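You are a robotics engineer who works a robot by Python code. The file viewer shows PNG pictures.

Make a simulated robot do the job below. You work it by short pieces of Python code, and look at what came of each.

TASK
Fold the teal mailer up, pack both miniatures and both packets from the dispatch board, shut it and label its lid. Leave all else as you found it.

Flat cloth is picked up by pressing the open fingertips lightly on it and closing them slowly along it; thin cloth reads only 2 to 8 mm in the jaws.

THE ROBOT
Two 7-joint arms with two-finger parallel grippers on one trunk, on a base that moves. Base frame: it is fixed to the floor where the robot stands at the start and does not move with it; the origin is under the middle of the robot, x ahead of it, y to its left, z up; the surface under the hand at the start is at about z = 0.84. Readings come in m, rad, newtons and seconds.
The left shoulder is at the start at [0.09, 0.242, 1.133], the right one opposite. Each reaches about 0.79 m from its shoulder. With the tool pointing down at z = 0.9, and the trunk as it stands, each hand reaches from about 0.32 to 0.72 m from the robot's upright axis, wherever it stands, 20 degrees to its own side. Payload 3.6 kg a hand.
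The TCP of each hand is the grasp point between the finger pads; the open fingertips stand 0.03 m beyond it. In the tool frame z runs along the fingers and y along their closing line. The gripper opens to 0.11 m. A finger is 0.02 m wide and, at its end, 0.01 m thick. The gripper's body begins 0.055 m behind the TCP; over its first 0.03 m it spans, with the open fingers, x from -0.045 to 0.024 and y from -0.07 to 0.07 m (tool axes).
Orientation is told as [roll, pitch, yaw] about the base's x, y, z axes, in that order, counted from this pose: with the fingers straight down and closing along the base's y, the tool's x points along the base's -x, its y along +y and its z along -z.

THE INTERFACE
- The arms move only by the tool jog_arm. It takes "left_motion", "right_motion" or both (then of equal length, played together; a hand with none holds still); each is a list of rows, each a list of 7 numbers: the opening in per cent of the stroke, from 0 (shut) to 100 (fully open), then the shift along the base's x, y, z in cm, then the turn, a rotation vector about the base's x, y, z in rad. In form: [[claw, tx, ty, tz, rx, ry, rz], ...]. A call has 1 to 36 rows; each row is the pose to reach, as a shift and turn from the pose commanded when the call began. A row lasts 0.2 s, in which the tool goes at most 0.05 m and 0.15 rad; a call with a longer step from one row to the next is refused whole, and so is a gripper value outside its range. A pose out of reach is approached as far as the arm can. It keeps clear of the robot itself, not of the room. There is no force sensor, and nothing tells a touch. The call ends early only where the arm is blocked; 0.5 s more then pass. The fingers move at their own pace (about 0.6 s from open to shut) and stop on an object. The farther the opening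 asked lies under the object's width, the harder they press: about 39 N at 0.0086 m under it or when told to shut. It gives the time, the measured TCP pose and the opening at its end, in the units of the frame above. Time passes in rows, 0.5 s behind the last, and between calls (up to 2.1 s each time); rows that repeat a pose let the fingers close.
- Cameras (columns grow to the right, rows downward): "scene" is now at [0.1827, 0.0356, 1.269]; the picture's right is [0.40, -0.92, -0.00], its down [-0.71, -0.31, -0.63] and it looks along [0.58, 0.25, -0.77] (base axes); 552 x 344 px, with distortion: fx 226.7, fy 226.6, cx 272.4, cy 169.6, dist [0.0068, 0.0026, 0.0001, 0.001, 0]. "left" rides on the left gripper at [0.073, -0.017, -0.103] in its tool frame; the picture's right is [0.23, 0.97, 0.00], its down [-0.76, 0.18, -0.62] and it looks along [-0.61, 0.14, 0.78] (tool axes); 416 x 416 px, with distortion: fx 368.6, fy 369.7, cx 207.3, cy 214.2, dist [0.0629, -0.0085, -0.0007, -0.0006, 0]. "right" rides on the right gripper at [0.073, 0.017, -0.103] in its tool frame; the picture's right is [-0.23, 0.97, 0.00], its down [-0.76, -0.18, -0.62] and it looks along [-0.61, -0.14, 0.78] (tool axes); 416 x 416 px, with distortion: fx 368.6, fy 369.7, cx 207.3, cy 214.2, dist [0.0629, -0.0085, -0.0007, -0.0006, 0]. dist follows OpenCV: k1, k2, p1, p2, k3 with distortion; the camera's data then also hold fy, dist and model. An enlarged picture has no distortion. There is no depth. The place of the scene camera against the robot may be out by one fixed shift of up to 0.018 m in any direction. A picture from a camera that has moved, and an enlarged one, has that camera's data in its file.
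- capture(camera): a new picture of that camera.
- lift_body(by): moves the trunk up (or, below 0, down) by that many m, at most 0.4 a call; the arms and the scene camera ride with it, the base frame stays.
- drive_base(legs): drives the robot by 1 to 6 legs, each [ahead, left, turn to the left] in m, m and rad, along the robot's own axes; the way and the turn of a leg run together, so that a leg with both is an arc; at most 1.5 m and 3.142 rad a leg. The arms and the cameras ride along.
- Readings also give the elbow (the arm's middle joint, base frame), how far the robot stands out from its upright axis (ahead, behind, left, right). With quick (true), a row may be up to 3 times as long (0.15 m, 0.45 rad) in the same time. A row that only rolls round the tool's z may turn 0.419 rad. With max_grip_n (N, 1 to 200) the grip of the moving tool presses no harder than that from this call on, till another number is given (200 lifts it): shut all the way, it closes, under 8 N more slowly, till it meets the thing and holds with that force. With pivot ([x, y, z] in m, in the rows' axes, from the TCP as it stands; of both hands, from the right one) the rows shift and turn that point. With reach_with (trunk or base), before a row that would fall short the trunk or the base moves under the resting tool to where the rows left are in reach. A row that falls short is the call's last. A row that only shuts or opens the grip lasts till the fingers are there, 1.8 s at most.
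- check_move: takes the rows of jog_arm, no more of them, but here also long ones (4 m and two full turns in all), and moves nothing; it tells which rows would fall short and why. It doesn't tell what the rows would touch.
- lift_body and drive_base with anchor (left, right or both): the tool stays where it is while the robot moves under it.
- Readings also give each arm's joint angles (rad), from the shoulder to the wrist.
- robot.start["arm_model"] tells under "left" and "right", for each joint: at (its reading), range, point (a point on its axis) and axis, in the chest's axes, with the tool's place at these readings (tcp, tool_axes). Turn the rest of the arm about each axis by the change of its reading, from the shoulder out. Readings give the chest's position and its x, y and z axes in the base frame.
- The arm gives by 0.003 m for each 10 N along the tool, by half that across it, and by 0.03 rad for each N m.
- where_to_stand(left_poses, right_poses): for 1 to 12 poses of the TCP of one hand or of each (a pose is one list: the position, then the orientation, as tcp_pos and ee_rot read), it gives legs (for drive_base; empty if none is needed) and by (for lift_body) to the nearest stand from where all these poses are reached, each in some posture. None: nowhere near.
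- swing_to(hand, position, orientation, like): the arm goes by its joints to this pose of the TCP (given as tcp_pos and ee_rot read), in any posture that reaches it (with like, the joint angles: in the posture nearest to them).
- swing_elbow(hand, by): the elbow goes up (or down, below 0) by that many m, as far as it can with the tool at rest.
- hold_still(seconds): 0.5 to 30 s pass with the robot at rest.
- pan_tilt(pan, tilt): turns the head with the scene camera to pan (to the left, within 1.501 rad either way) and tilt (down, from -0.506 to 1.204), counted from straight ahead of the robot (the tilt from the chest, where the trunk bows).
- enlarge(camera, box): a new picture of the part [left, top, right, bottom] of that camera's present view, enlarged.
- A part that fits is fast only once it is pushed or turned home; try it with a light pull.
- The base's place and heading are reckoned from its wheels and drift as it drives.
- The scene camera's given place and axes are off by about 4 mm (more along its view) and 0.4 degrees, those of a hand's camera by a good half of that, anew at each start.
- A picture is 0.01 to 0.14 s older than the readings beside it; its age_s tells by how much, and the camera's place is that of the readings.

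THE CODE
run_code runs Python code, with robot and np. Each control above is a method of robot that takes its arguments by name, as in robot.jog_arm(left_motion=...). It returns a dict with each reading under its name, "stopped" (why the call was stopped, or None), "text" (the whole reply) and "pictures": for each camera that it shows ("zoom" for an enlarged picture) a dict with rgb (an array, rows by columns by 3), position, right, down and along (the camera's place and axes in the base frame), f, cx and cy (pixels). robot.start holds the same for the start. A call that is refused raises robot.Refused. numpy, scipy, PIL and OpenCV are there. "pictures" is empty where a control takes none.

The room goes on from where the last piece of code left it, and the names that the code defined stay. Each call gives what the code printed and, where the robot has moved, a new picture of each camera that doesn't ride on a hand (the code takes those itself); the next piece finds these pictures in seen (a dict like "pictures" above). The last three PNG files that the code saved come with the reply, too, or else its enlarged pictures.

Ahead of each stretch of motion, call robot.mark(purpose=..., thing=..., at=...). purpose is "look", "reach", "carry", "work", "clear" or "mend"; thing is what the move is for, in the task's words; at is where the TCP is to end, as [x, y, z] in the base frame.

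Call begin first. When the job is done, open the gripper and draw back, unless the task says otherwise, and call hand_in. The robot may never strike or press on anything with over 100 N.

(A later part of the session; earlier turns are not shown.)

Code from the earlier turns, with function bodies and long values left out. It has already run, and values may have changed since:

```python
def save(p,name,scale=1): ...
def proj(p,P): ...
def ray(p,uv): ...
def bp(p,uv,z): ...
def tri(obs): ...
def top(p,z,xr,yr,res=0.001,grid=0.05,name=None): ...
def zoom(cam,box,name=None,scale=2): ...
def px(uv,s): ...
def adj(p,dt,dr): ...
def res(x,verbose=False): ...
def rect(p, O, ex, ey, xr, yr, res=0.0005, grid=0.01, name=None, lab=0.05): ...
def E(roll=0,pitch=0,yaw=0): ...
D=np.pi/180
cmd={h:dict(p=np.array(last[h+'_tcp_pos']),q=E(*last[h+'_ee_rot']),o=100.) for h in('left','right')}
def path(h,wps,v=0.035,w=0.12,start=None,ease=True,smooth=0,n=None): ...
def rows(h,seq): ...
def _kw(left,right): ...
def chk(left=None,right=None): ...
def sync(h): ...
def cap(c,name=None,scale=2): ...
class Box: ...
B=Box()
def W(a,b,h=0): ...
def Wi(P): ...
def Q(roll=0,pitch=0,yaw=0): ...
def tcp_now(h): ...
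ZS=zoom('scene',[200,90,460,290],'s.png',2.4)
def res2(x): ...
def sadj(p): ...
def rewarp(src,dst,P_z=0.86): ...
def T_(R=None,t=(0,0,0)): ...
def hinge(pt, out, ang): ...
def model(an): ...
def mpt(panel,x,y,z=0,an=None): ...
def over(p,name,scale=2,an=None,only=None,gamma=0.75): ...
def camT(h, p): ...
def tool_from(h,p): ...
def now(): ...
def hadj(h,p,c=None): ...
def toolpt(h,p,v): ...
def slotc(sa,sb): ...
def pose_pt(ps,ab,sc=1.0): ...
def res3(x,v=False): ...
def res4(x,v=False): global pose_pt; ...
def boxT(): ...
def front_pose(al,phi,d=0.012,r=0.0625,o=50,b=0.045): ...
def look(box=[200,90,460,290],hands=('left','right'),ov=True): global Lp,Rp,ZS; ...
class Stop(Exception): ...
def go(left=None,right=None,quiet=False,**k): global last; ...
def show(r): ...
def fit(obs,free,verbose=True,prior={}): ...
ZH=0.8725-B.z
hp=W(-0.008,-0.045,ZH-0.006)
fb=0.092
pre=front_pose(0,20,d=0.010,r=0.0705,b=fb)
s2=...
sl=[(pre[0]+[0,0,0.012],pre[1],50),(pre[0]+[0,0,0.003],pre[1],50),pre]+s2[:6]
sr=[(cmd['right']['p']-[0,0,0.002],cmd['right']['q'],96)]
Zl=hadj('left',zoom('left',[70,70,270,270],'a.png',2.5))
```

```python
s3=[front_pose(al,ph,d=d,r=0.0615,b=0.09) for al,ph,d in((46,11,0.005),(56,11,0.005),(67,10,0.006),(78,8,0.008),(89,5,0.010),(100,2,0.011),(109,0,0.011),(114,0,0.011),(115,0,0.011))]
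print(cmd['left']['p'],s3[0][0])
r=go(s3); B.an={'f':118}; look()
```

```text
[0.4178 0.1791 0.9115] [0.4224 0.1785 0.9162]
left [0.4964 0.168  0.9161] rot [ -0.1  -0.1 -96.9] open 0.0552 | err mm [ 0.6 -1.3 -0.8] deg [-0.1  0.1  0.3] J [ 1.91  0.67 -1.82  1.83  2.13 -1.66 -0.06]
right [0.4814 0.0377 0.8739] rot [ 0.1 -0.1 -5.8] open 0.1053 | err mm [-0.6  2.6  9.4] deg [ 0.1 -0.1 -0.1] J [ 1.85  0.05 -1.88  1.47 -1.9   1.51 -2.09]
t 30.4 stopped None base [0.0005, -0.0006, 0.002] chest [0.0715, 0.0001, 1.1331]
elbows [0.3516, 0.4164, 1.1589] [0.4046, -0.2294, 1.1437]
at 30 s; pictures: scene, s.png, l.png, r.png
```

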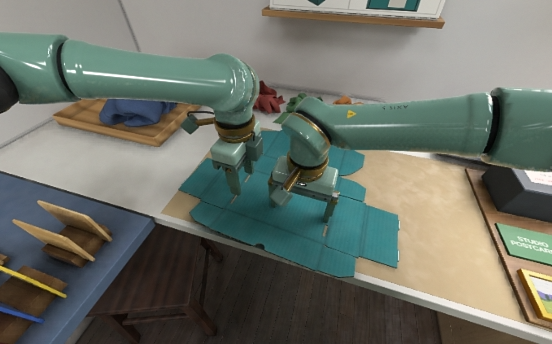

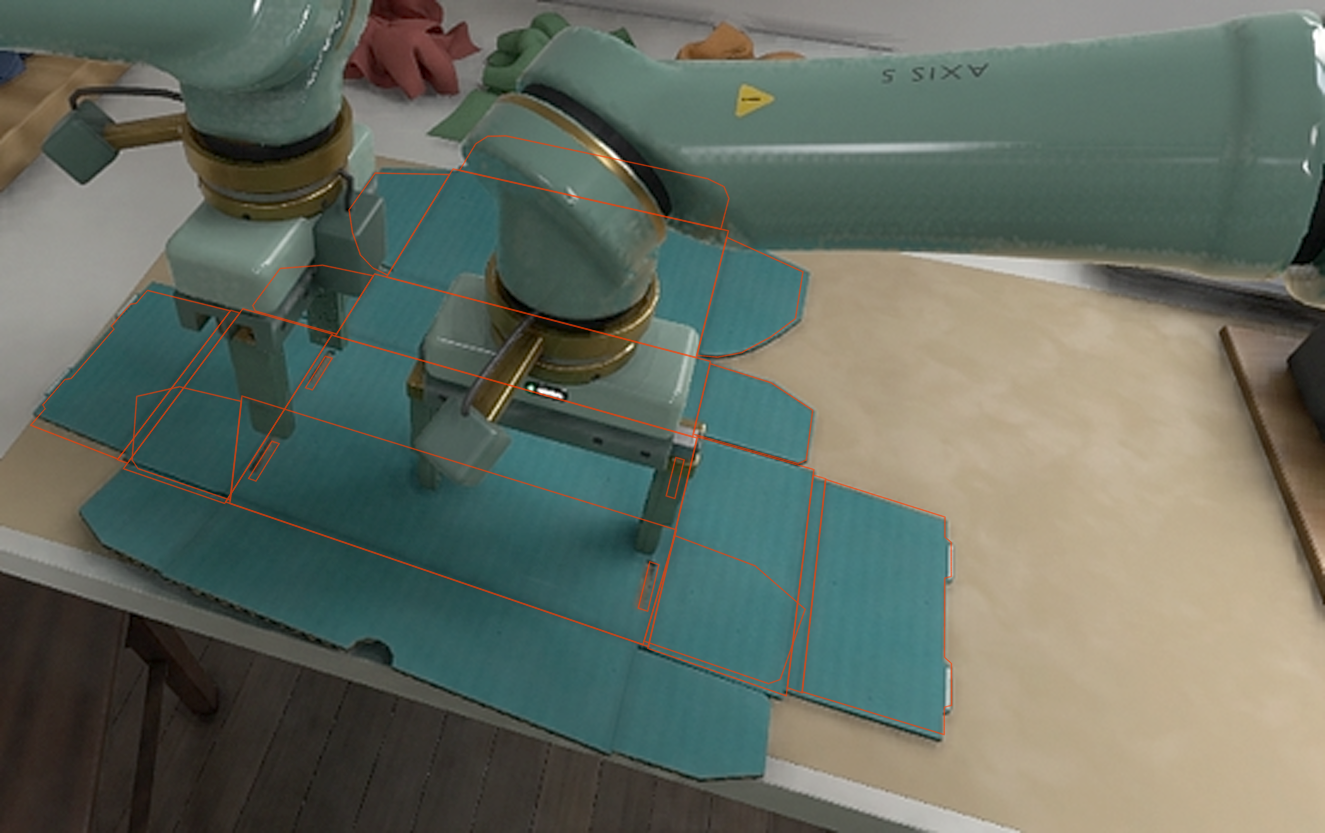

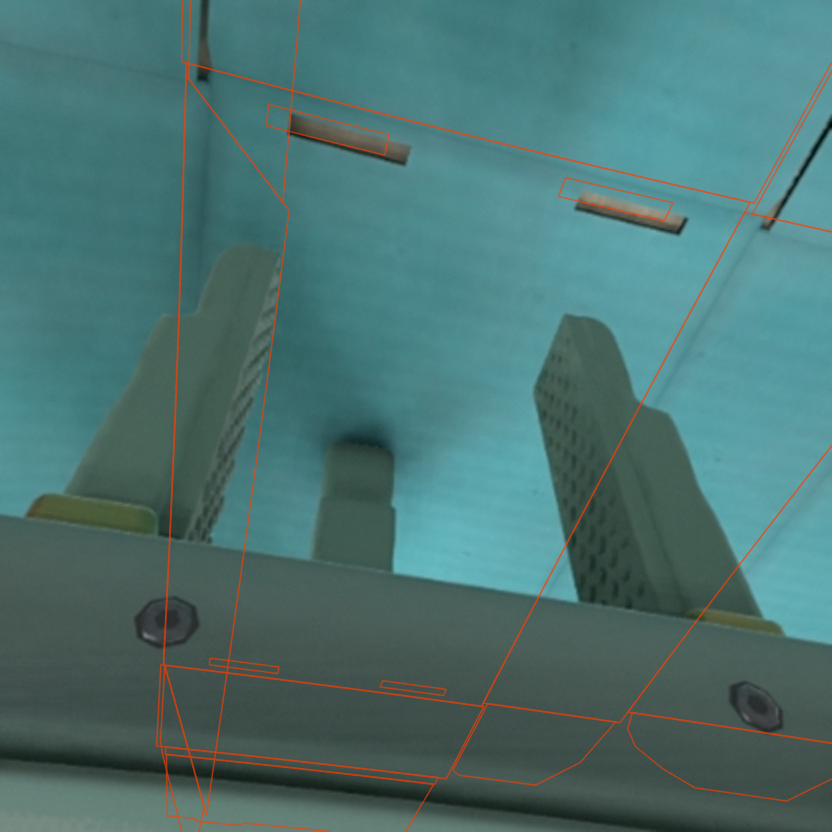

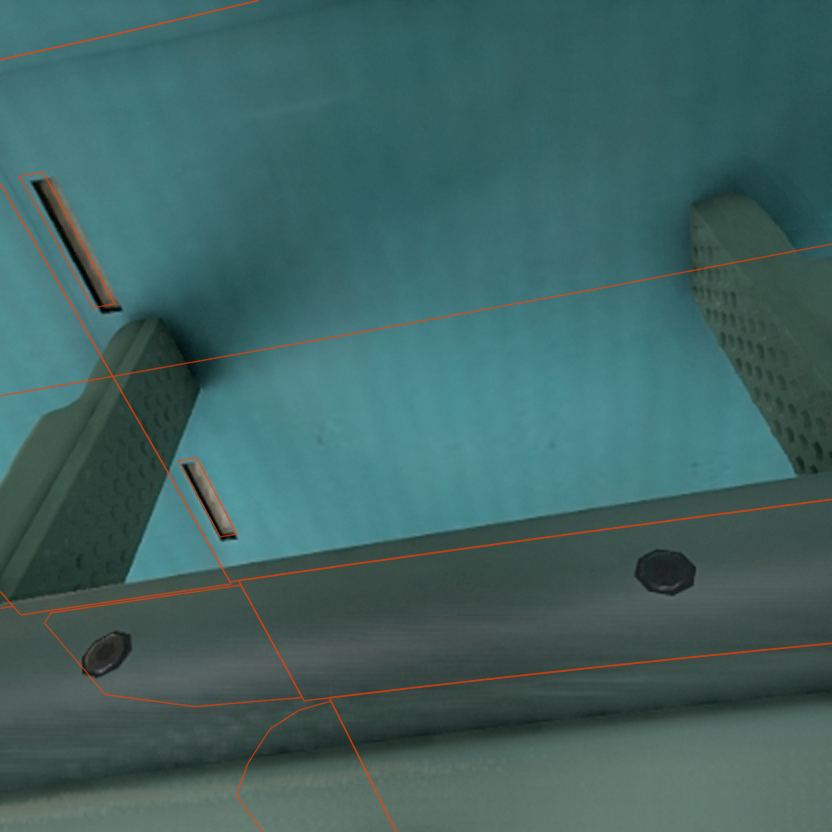

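```python
B.an={'f':12}
fit([(ZS,2.4,'base',(-0.03475,-0.1065),(645,588)),(ZS,2.4,'ir',(0.06,-0.06),(940,739)),(ZS,2.4,'ir',(0.06,0.06),(946,518)),(ZS,2.4,'wr',(0.0525,0.103),(809,273)),(ZS,2.4,'wl',(0.0525,-0.103),(376,169)),(ZS,2.4,'il',(0.06,0.06),(35,413)),(ZS,2.4,'il',(0.06,-0.06),(149,283)),
 (Lp,2,'base',(-0.0483,0.1042),(289,133)),(Lp,2,'base',(0.0483,0.1042),(681,236)),(Rp,2,'base',(-0.0483,-0.1042),(50,179)),(Rp,2,'base',(0.0483,-0.1042),(237,538)),
 (ZS,2.4,'f',(0.0625,0.1103),(611,751)),(ZS,2.4,'fl',(0.061,0.044),(79,511)),(ZS,2.4,'fr',(0.061,-0.044),(764,775))],['x','y','yaw','f'])
over(ZS,'s.png',2.4)
fb=0.09
def hookseq():
    return [front_pose(al,ph,d=d,r=r,b=fb,o=45) for al,ph,d,r in((12,40,0.009,0.0635),(17,40,0.009,0.062),(26,40,0.010,0.0615),(36,40,0.012,0.061),(46,38,0.015,0.061),(56,32,0.018,0.061),(67,25,0.018,0.0615),(78,18,0.017,0.062),(88,11,0.016,0.0625),(98,5,0.014,0.0625))]
pre=front_pose(11,40,d=0.009,r=0.075,b=fb,o=45)
sl=path('left',[(W(-0.12,fb,0.075),Q(pitch=-32,yaw=-90),45),(pre[0]+[-0.004,0,0.012],pre[1],45),pre],v=0.025,smooth=0.5)
print(pre[0]); chk(sl+hookseq())
```

```text
{'x': 0.5005, 'y': 0.0776, 'yaw': -0.1427, 'f': 12.7511} res [[1.3, -2.1], [0.8, -1.3], [0.5, 0.4], [0.2, -0.2], [3.0, 0.2], [1.1, 0.8], [2.5, 0.1], [-0.0, -2.2], [-0.0, -3.3], [-0.3, -0.4], [-1.5, -0.1], [0.9, 1.0], [2.0, 0.2], [0.7, -1.2]]
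[0.3802 0.1859 0.8885]
left hand would fall short: row 5, 6, 7, 8, 9, 10, 11, 12, 13 (row 5: joint 4 at its end (1 is at the shoulder); short by 0.004 m and 0.017 rad; another posture of the arm reaches the last pose; with reach_with the robot looks for a place from which the rows are in reach)
at 30 s; pictures: scene, s.png
```

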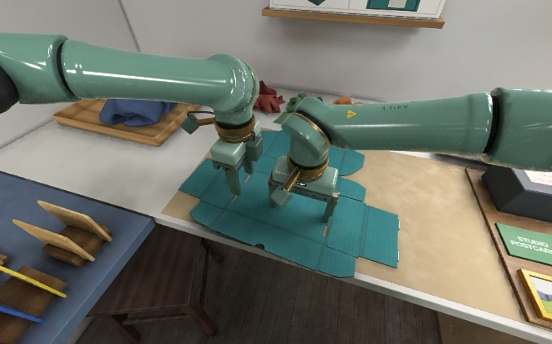

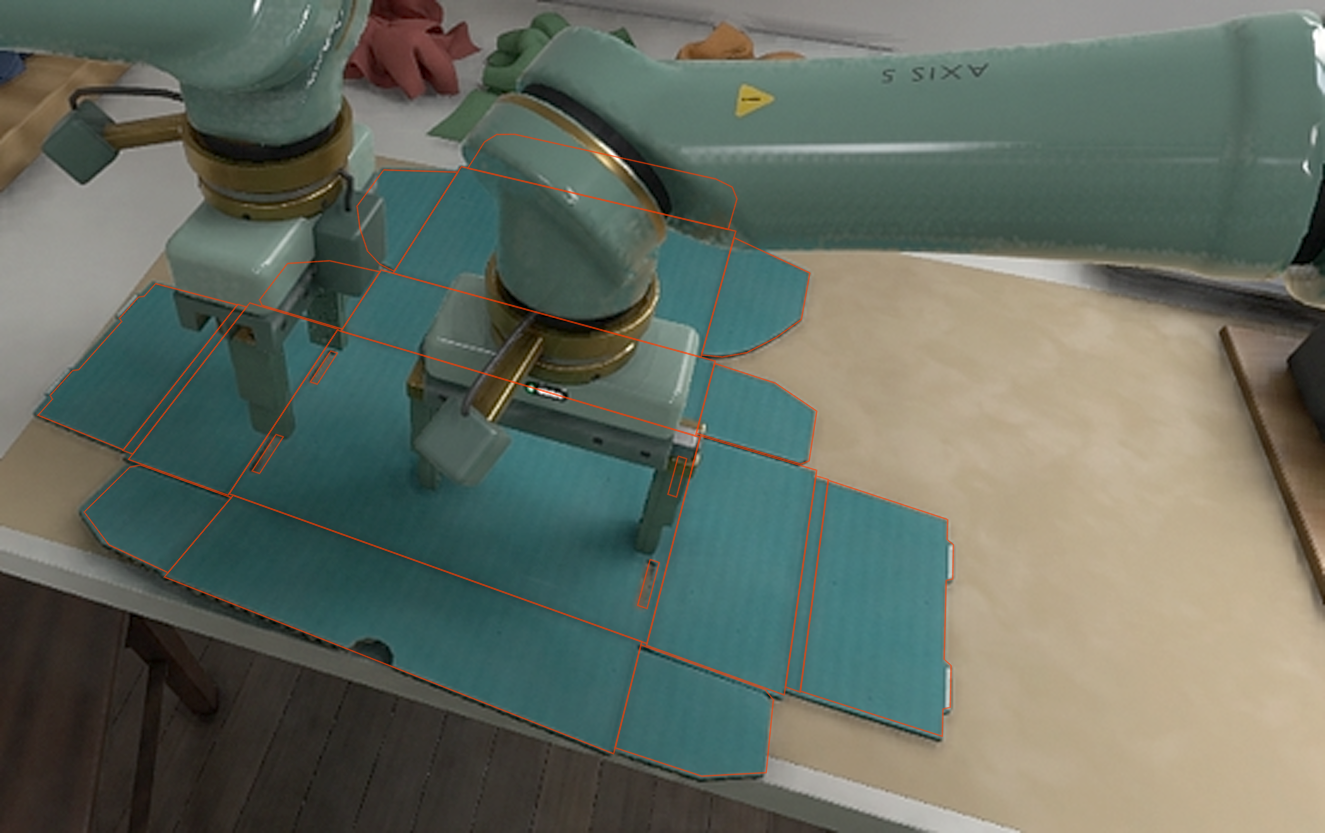

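```python
robot.mark(purpose='mend',thing='front wall of the teal mailer',at=list(pre[0]))
r=robot.lift_body(by=0.07,anchor='both'); last=r; print(r['text'].split('\n')[-1]); show(r)
chk(sl+hookseq()); look()
```

```text
head pan, tilt: [0.248, 0.799]
left [0.4963 0.1681 0.916 ] rot [  0.   -0.1 -96.9] open 0.0552 | err mm [ 0.5 -1.2 -0.9] deg [-0.1  0.   0.3] J [ 1.7   0.61 -1.86  1.67  1.98 -1.52 -0.18]
right [0.4814 0.0377 0.8739] rot [ 0.1  0.1 -5.8] open 0.1054 | err mm [-0.6  2.6  9.4] deg [ 0.1  0.  -0.1] J [ 1.63 -0.01 -1.95  1.26 -1.92  1.41 -2.16]
t 32.2 stopped None base [0.0005, -0.0006, 0.002] chest [0.0474, 0.0004, 1.2045]
elbows [0.3404, 0.3975, 1.1911] [0.3772, -0.2098, 1.1706]
every row is in reach
at 32 s; pictures: scene, s.png, l.png, r.png
```

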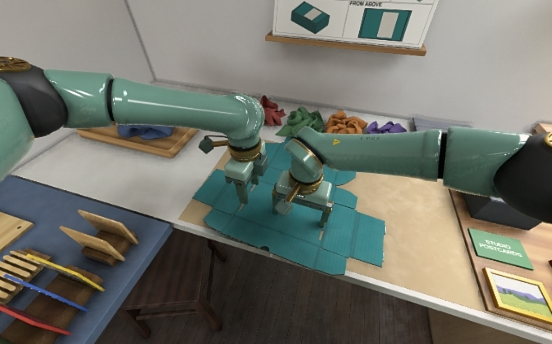

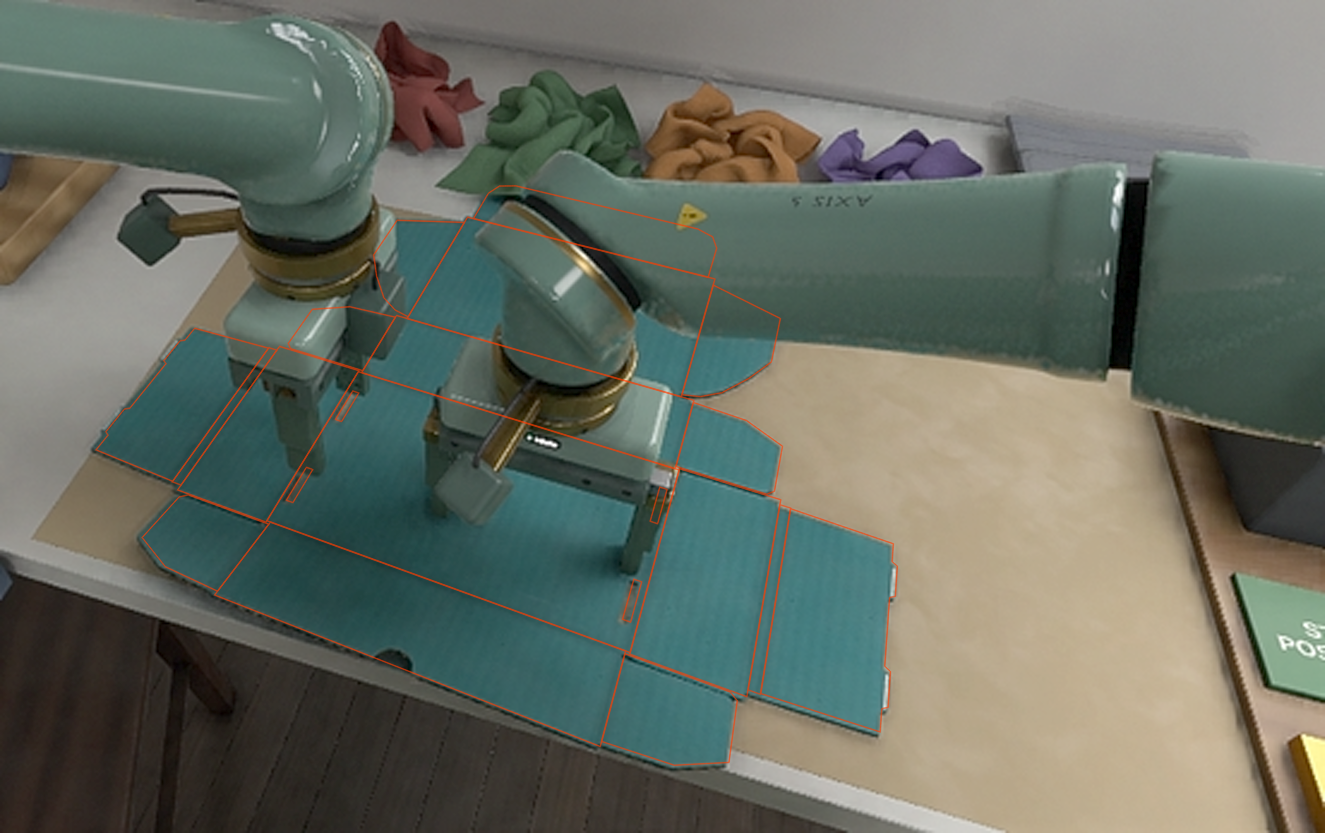

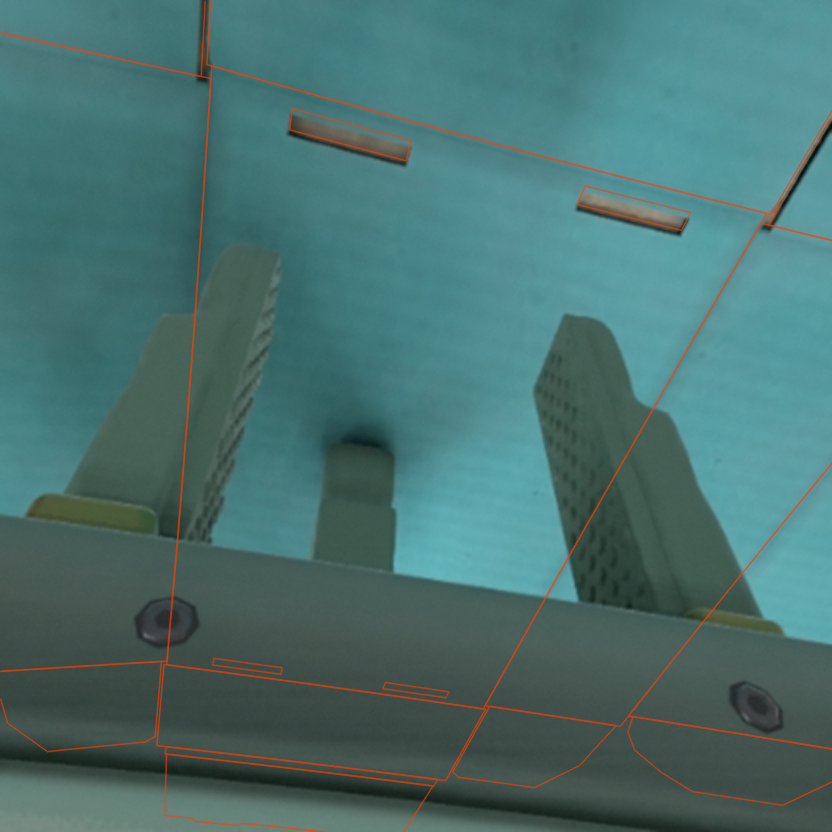

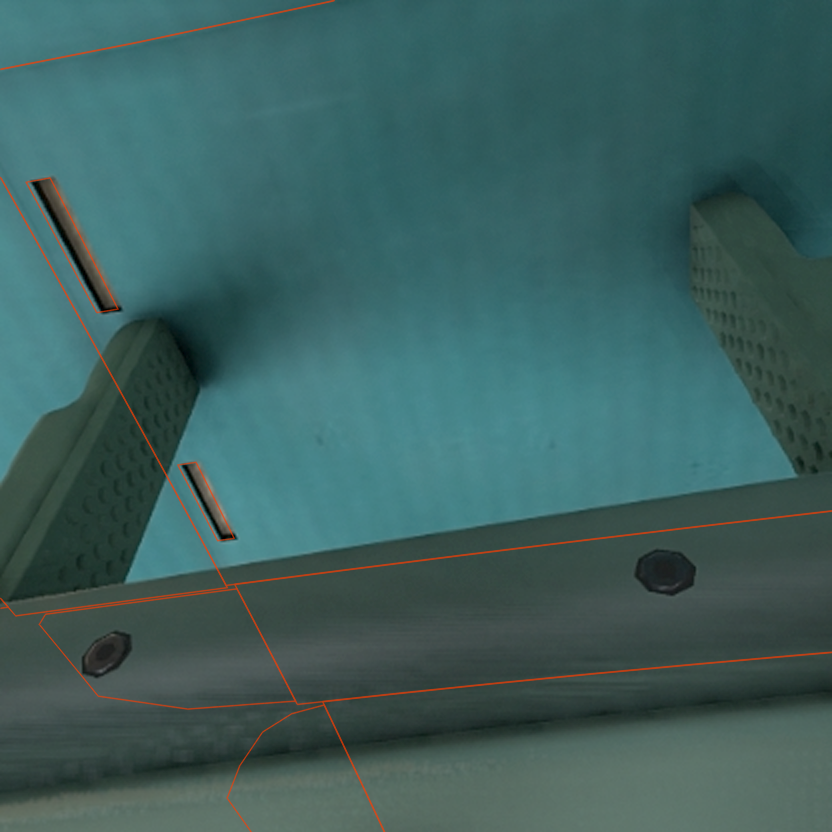

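```python
hp=W(0.002,-0.043,ZH)
sr=path('right',[(cmd['right']['p']+[0,0,0.018],None,None),(hp+[0,0,0.008],Q(),None)],v=0.008,smooth=0.5)
r=go(sl,sr); look(); now()
```

```text
left [0.3827 0.1863 0.8887] rot [ 40.   -0.2 -98. ] open 0.0494 | err mm [2.5 0.4 0.2] deg [-0.2 -0.   0.2] J [ 1.4   0.94 -2.02  2.45  0.65 -1.58  0.6 ]
right [0.4953 0.0373 0.8844] rot [ 0.1 -0.2 -7.8] open 0.1054 | err mm [-1.1  2.5  3.9] deg [ 0.1 -0.2  0.4] J [ 1.65 -0.02 -1.94  1.22 -1.9   1.42 -2.17]
t 34.1 stopped None base [0.0005, -0.0006, 0.002] chest [0.0481, 0.0002, 1.2048]
elbows [0.2595, 0.4787, 1.1284] [0.3761, -0.2101, 1.1764]
left [0.3833 0.1866 0.8889] err mm [3.1 0.8 0.4] deg [-0.1  0.   0.5]
right [0.4955 0.0354 0.8847] err mm [-1.   0.6  4.2] deg [ 0.1 -0.1  0.2]
at 34 s; pictures: scene, s.png, l.png, r.png
```

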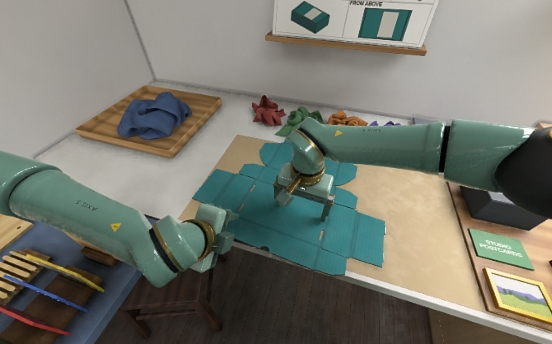

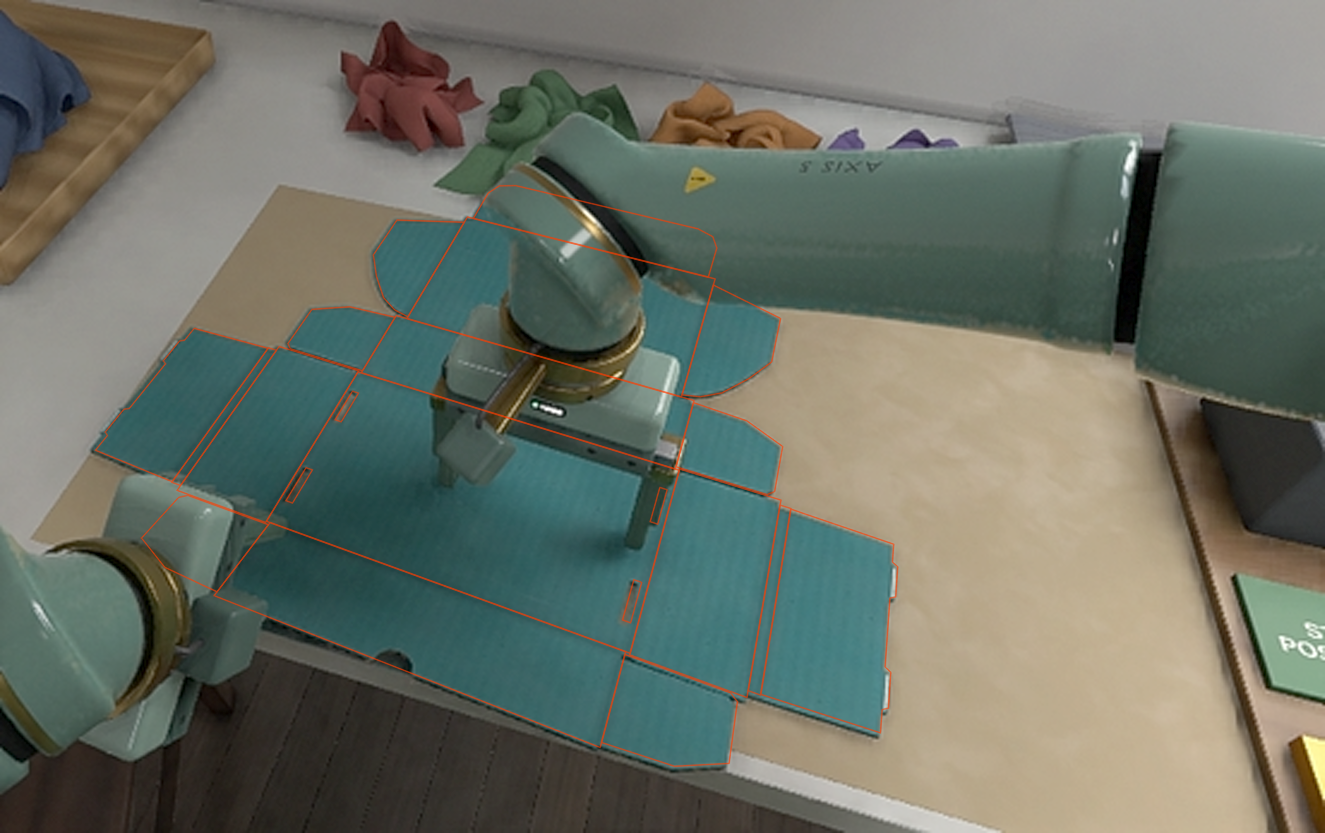

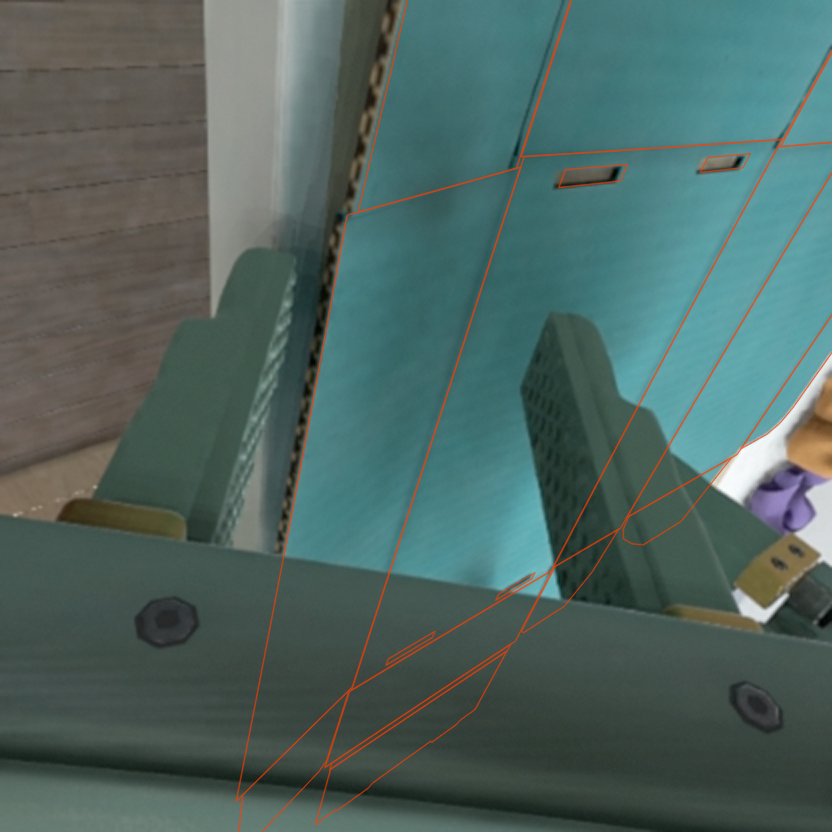

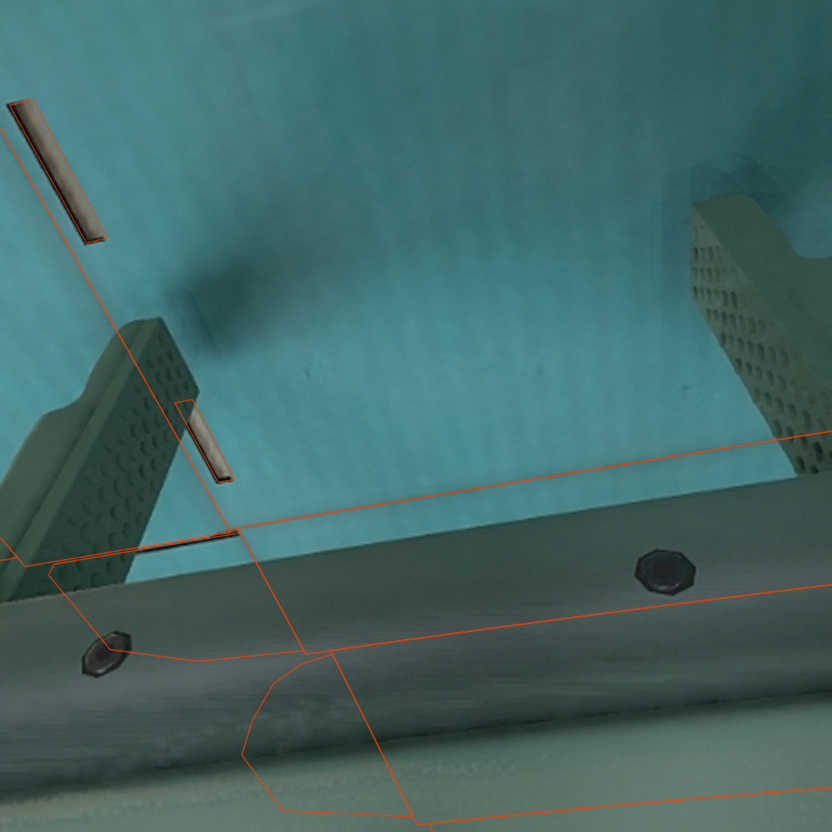

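```python
cmd['right']['p']=cmd['right']['p']+[-0.001,0.0016,0.004]
ZH=0.873-B.z
hp=W(0.002,-0.043,ZH-0.009)
sr=path('right',[(hp,None,None)],v=0.008)
hs=hookseq()
sl=[pre]*2+[hs[0]]*1
sl=[pre]*(len(sr)-1)+[hs[0]]+hs[1:5]
robot.mark(purpose='work',thing='front wall of the teal mailer',at=list(hs[-1][0]))
r=go(sl,sr); B.an={'f':46}; look(); now()
```

```text
left [0.4134 0.1811 0.9145] rot [ 37.6  -0.1 -98. ] open 0.0498 | err mm [-2.4  0.4  1.4] deg [-0.1  0.4  0.1] J [ 1.52  0.91 -1.97  2.39  0.84 -1.51  0.5 ]
right [0.4963 0.0369 0.8729] rot [ 0.1 -0.3 -8.1] open 0.1049 | err mm [-0.1  2.1  8.9] deg [ 0.  -0.3  0.1] J [ 1.62 -0.03 -1.95  1.18 -1.91  1.4  -2.18]
t 36.1 stopped None base [0.0005, -0.0006, 0.002] chest [0.0455, 0.0, 1.2073]
elbows [0.2758, 0.4665, 1.156] [0.3747, -0.2055, 1.169]
left [0.4146 0.1803 0.9137] err mm [-1.2 -0.5  0.6] deg [0.1 0.5 0.2]
right [0.4975 0.0363 0.8717] err mm [1.1 1.5 7.7] deg [-0.  -0.2  0.1]
at 36 s; pictures: scene, s.png, l.png, r.png
```

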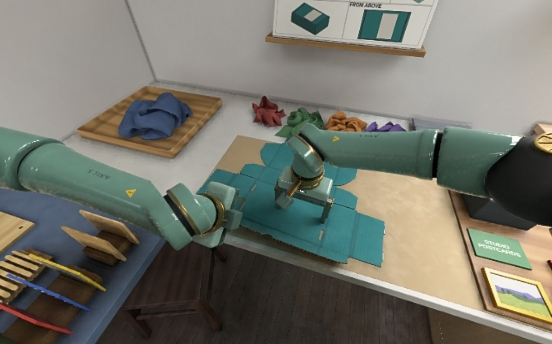

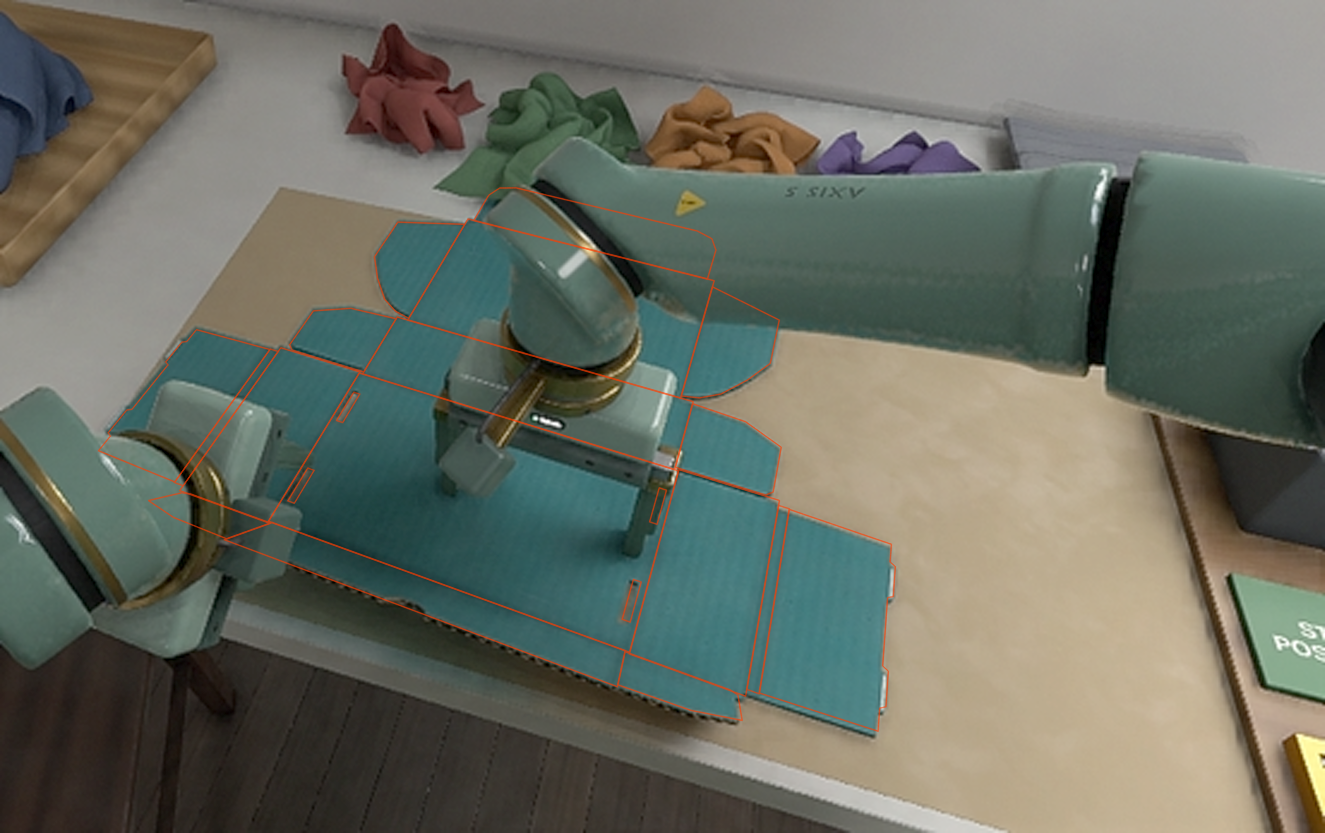

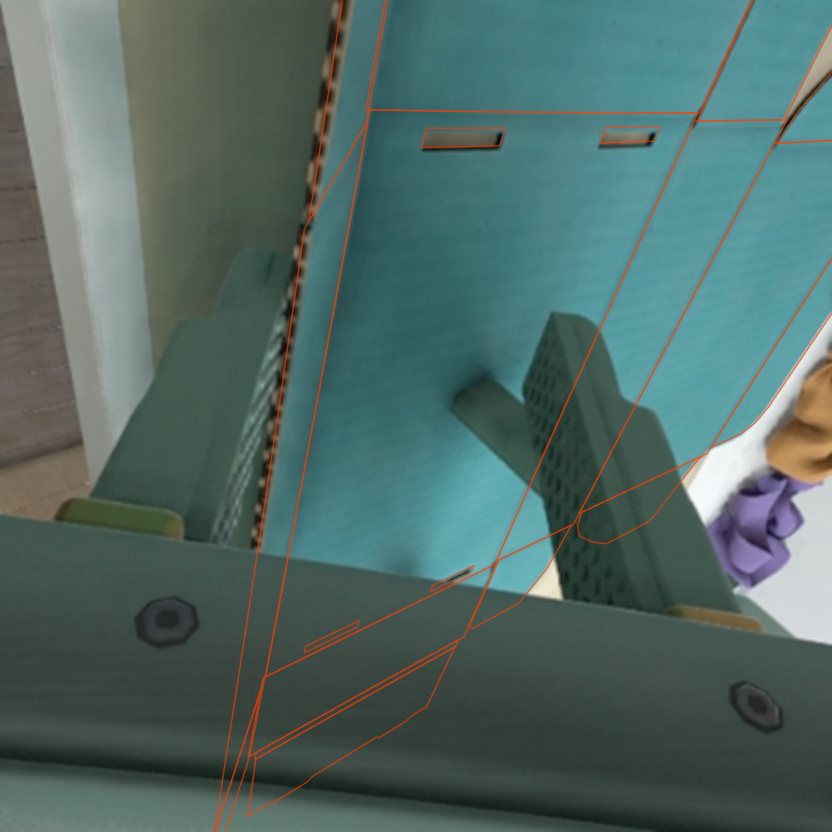

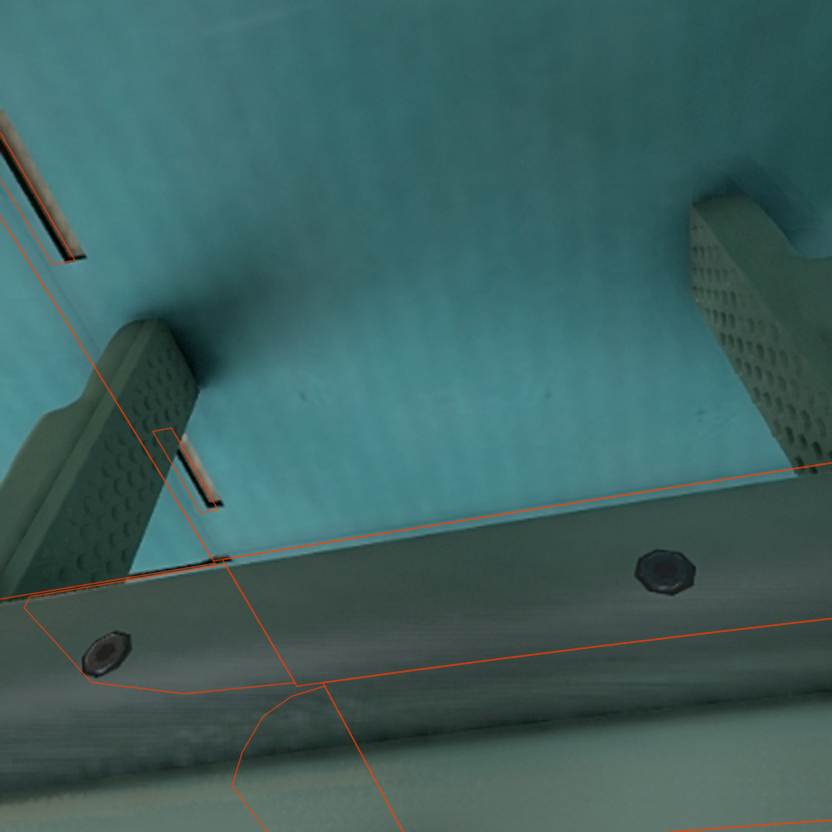

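```python
def tip_front(al,phi,r=0.049,b=0.09,o=45):
    u=np.array([-np.cos(al*D),np.sin(al*D)]); no=np.array([-np.sin(al*D),-np.cos(al*D)])
    C=np.array([-0.0664,0.])+r*u+0.0018*no
    t=np.array([np.sin(phi*D),-np.cos(phi*D)]); n=np.array([np.cos(phi*D),np.sin(phi*D)])
    P=C+n*o*0.0011/2-t*0.03
    return (W(P[0],b,P[1]),Q(pitch=-phi,yaw=-90),o)
sl=[tip_front(al,ph,r) for al,ph,r in((56,32,0.046),(67,26,0.046),(78,20,0.047),(90,14,0.048),(102,8,0.049),(113,3,0.05),(122,0,0.05),(126,0,0.05),(127,0,0.05))]
print(cmd['left']['p'],sl[0][0])
r=go(sl); B.an={'f':125}; look(hands=['left'])
```

```text
[0.4158 0.1807 0.9131] [0.4257 0.1793 0.9189]
left [0.4987 0.1687 0.9151] rot [  0.1  -0.2 -98.1] open 0.0498 | err mm [-1.8  0.1  0.9] deg [-0.2 -0.1  0.1] J [ 1.7   0.6  -1.89  1.65  1.98 -1.49 -0.22]
right [0.4968 0.0371 0.8729] rot [ 0.  -0.5 -8.5] open 0.1049 | err mm [0.4 2.3 8.9] deg [-0.1 -0.5 -0.3] J [ 1.62 -0.03 -1.95  1.18 -1.91  1.4  -2.18]
t 38.1 stopped None base [0.0005, -0.0006, 0.002] chest [0.0455, -0.0001, 1.2074]
elbows [0.3383, 0.3946, 1.1954] [0.3747, -0.2055, 1.169]
at 38 s; pictures: scene, s.png, l.png
```

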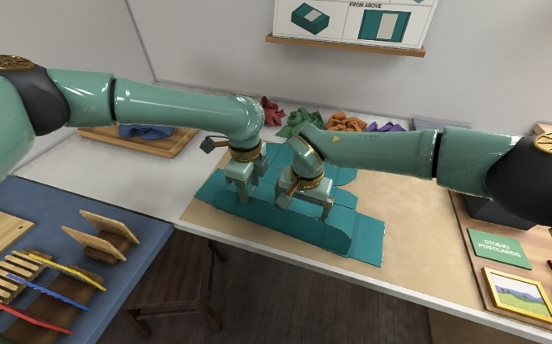

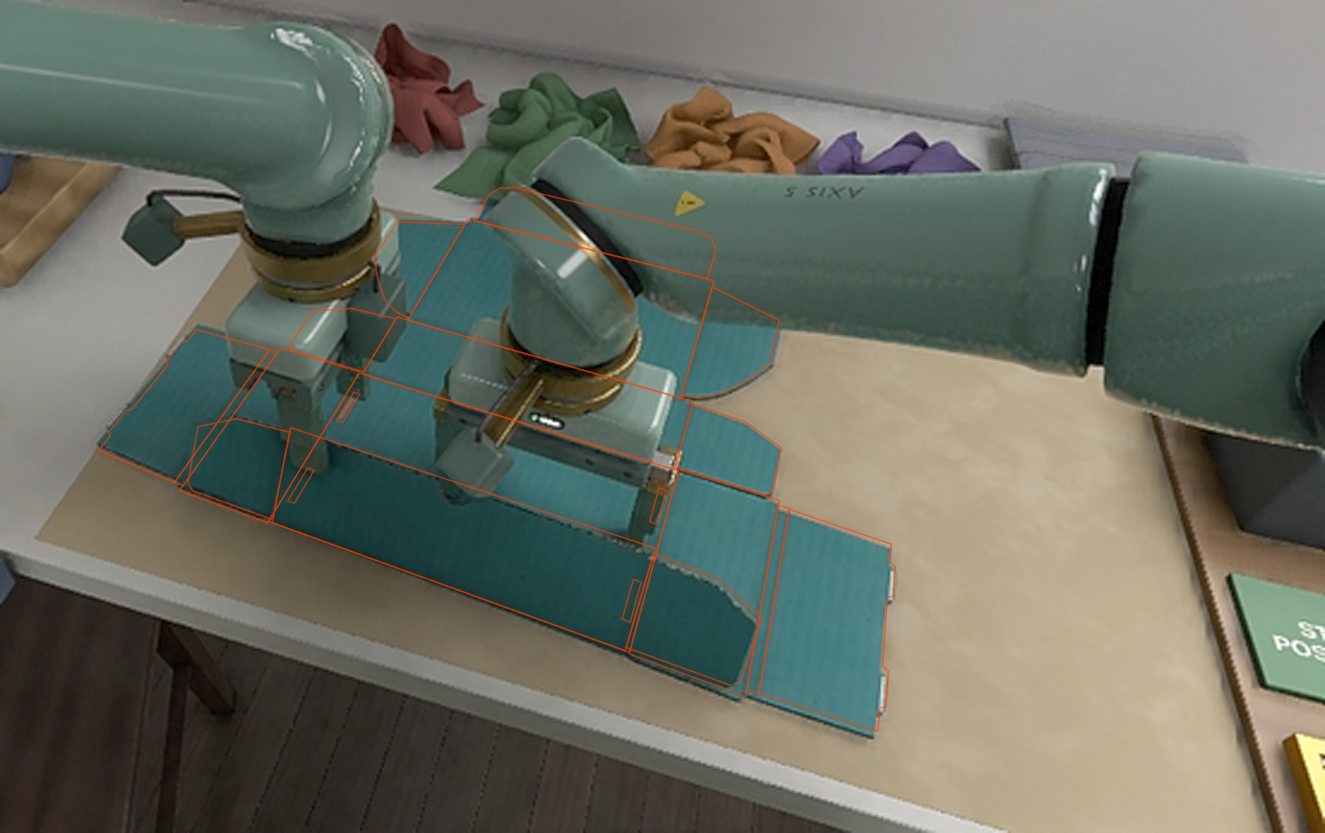

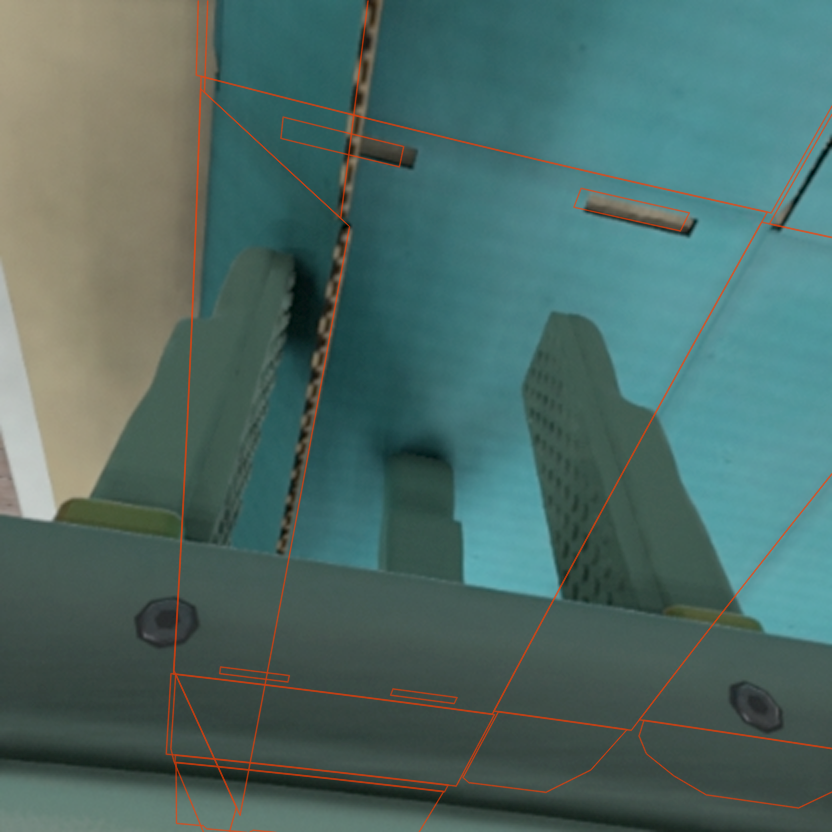

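```python
sl=[tip_front(al,0,0.05) for al in(120,106,90,76,68,66)]
r=go(sl); B.an={'f':90}; look(hands=['left'])
```

```text
left [0.4515 0.1749 0.918 ] rot [  0.3   0.  -98. ] open 0.0493 | err mm [ 1.1 -0.9 -0.1] deg [-0.  -0.3  0.1] J [ 1.75  0.68 -1.94  1.88  1.92 -1.46 -0.09]
right [0.4968 0.0371 0.8729] rot [ 0.  -0.5 -8.5] open 0.1049 | err mm [0.4 2.3 8.9] deg [-0.1 -0.5 -0.3] J [ 1.62 -0.03 -1.95  1.19 -1.91  1.41 -2.17]
t 40.1 stopped None base [0.0005, -0.0006, 0.002] chest [0.0465, -0.0005, 1.2061]
elbows [0.3248, 0.4164, 1.2025] [0.3758, -0.2043, 1.1682]
at 40 s; pictures: scene, s.png, l.png
```

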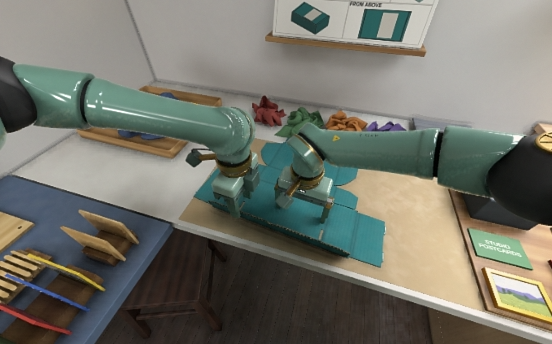

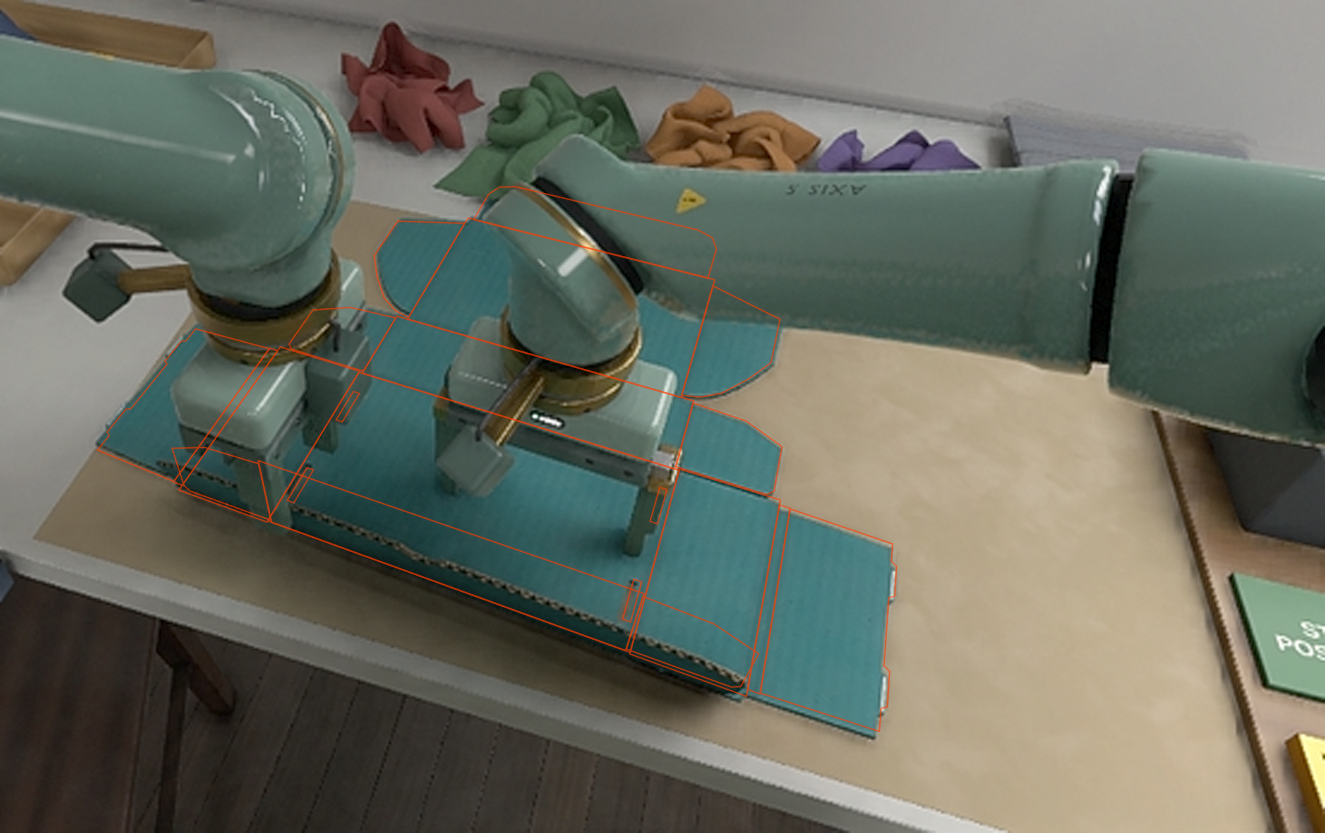

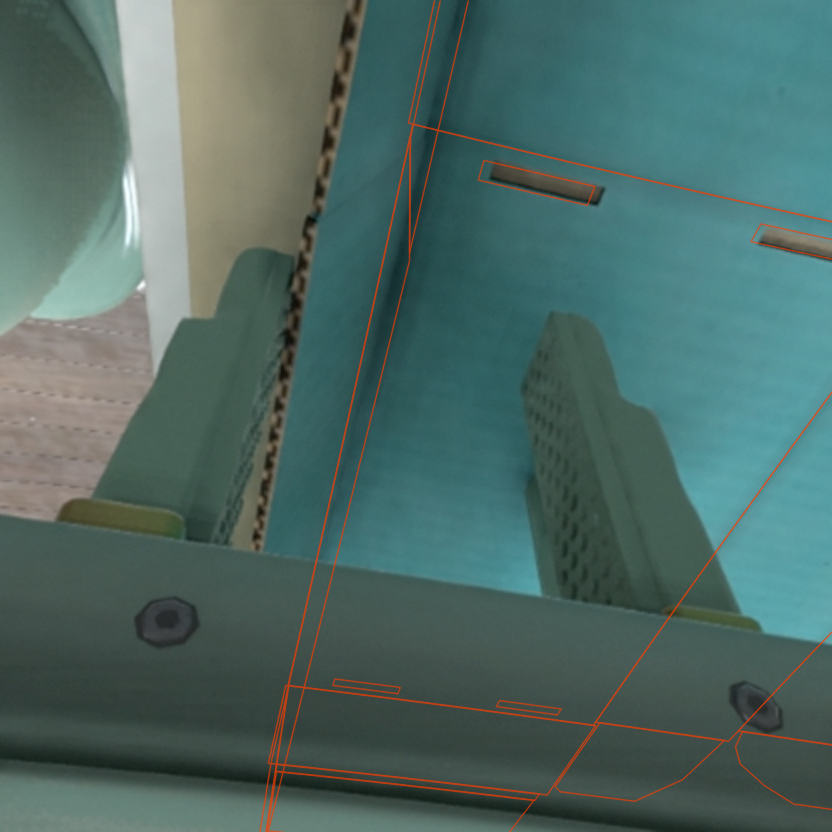

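```python
sl=[tip_front(al,0,0.05) for al in(60,50,44)]
sl=[(W(a,0.09,0.072),Q(yaw=-90),45) for a in(-0.072,-0.083,-0.088)]
print(Wi(cmd['left']['p']))
r=go(sl); look(hands=['left'])
```

```text
[-0.0636  0.09    0.0749]
left [0.4284 0.178  0.9151] rot [  0.3  -0.1 -98.1] open 0.0492 | err mm [ 2.2 -1.2 -0.1] deg [-0.2 -0.3  0.1] J [ 1.75  0.72 -1.96  1.98  1.87 -1.45 -0.02]
right [0.4968 0.0371 0.8729] rot [ 0.  -0.4 -8.5] open 0.1049 | err mm [0.4 2.3 8.9] deg [-0.1 -0.4 -0.3] J [ 1.62 -0.03 -1.95  1.19 -1.91  1.41 -2.17]
t 41.0 stopped None base [0.0005, -0.0006, 0.002] chest [0.0466, -0.0005, 1.206]
elbows [0.322, 0.4303, 1.2039] [0.3758, -0.2043, 1.1682]
at 41 s; pictures: scene, s.png, l.png
```

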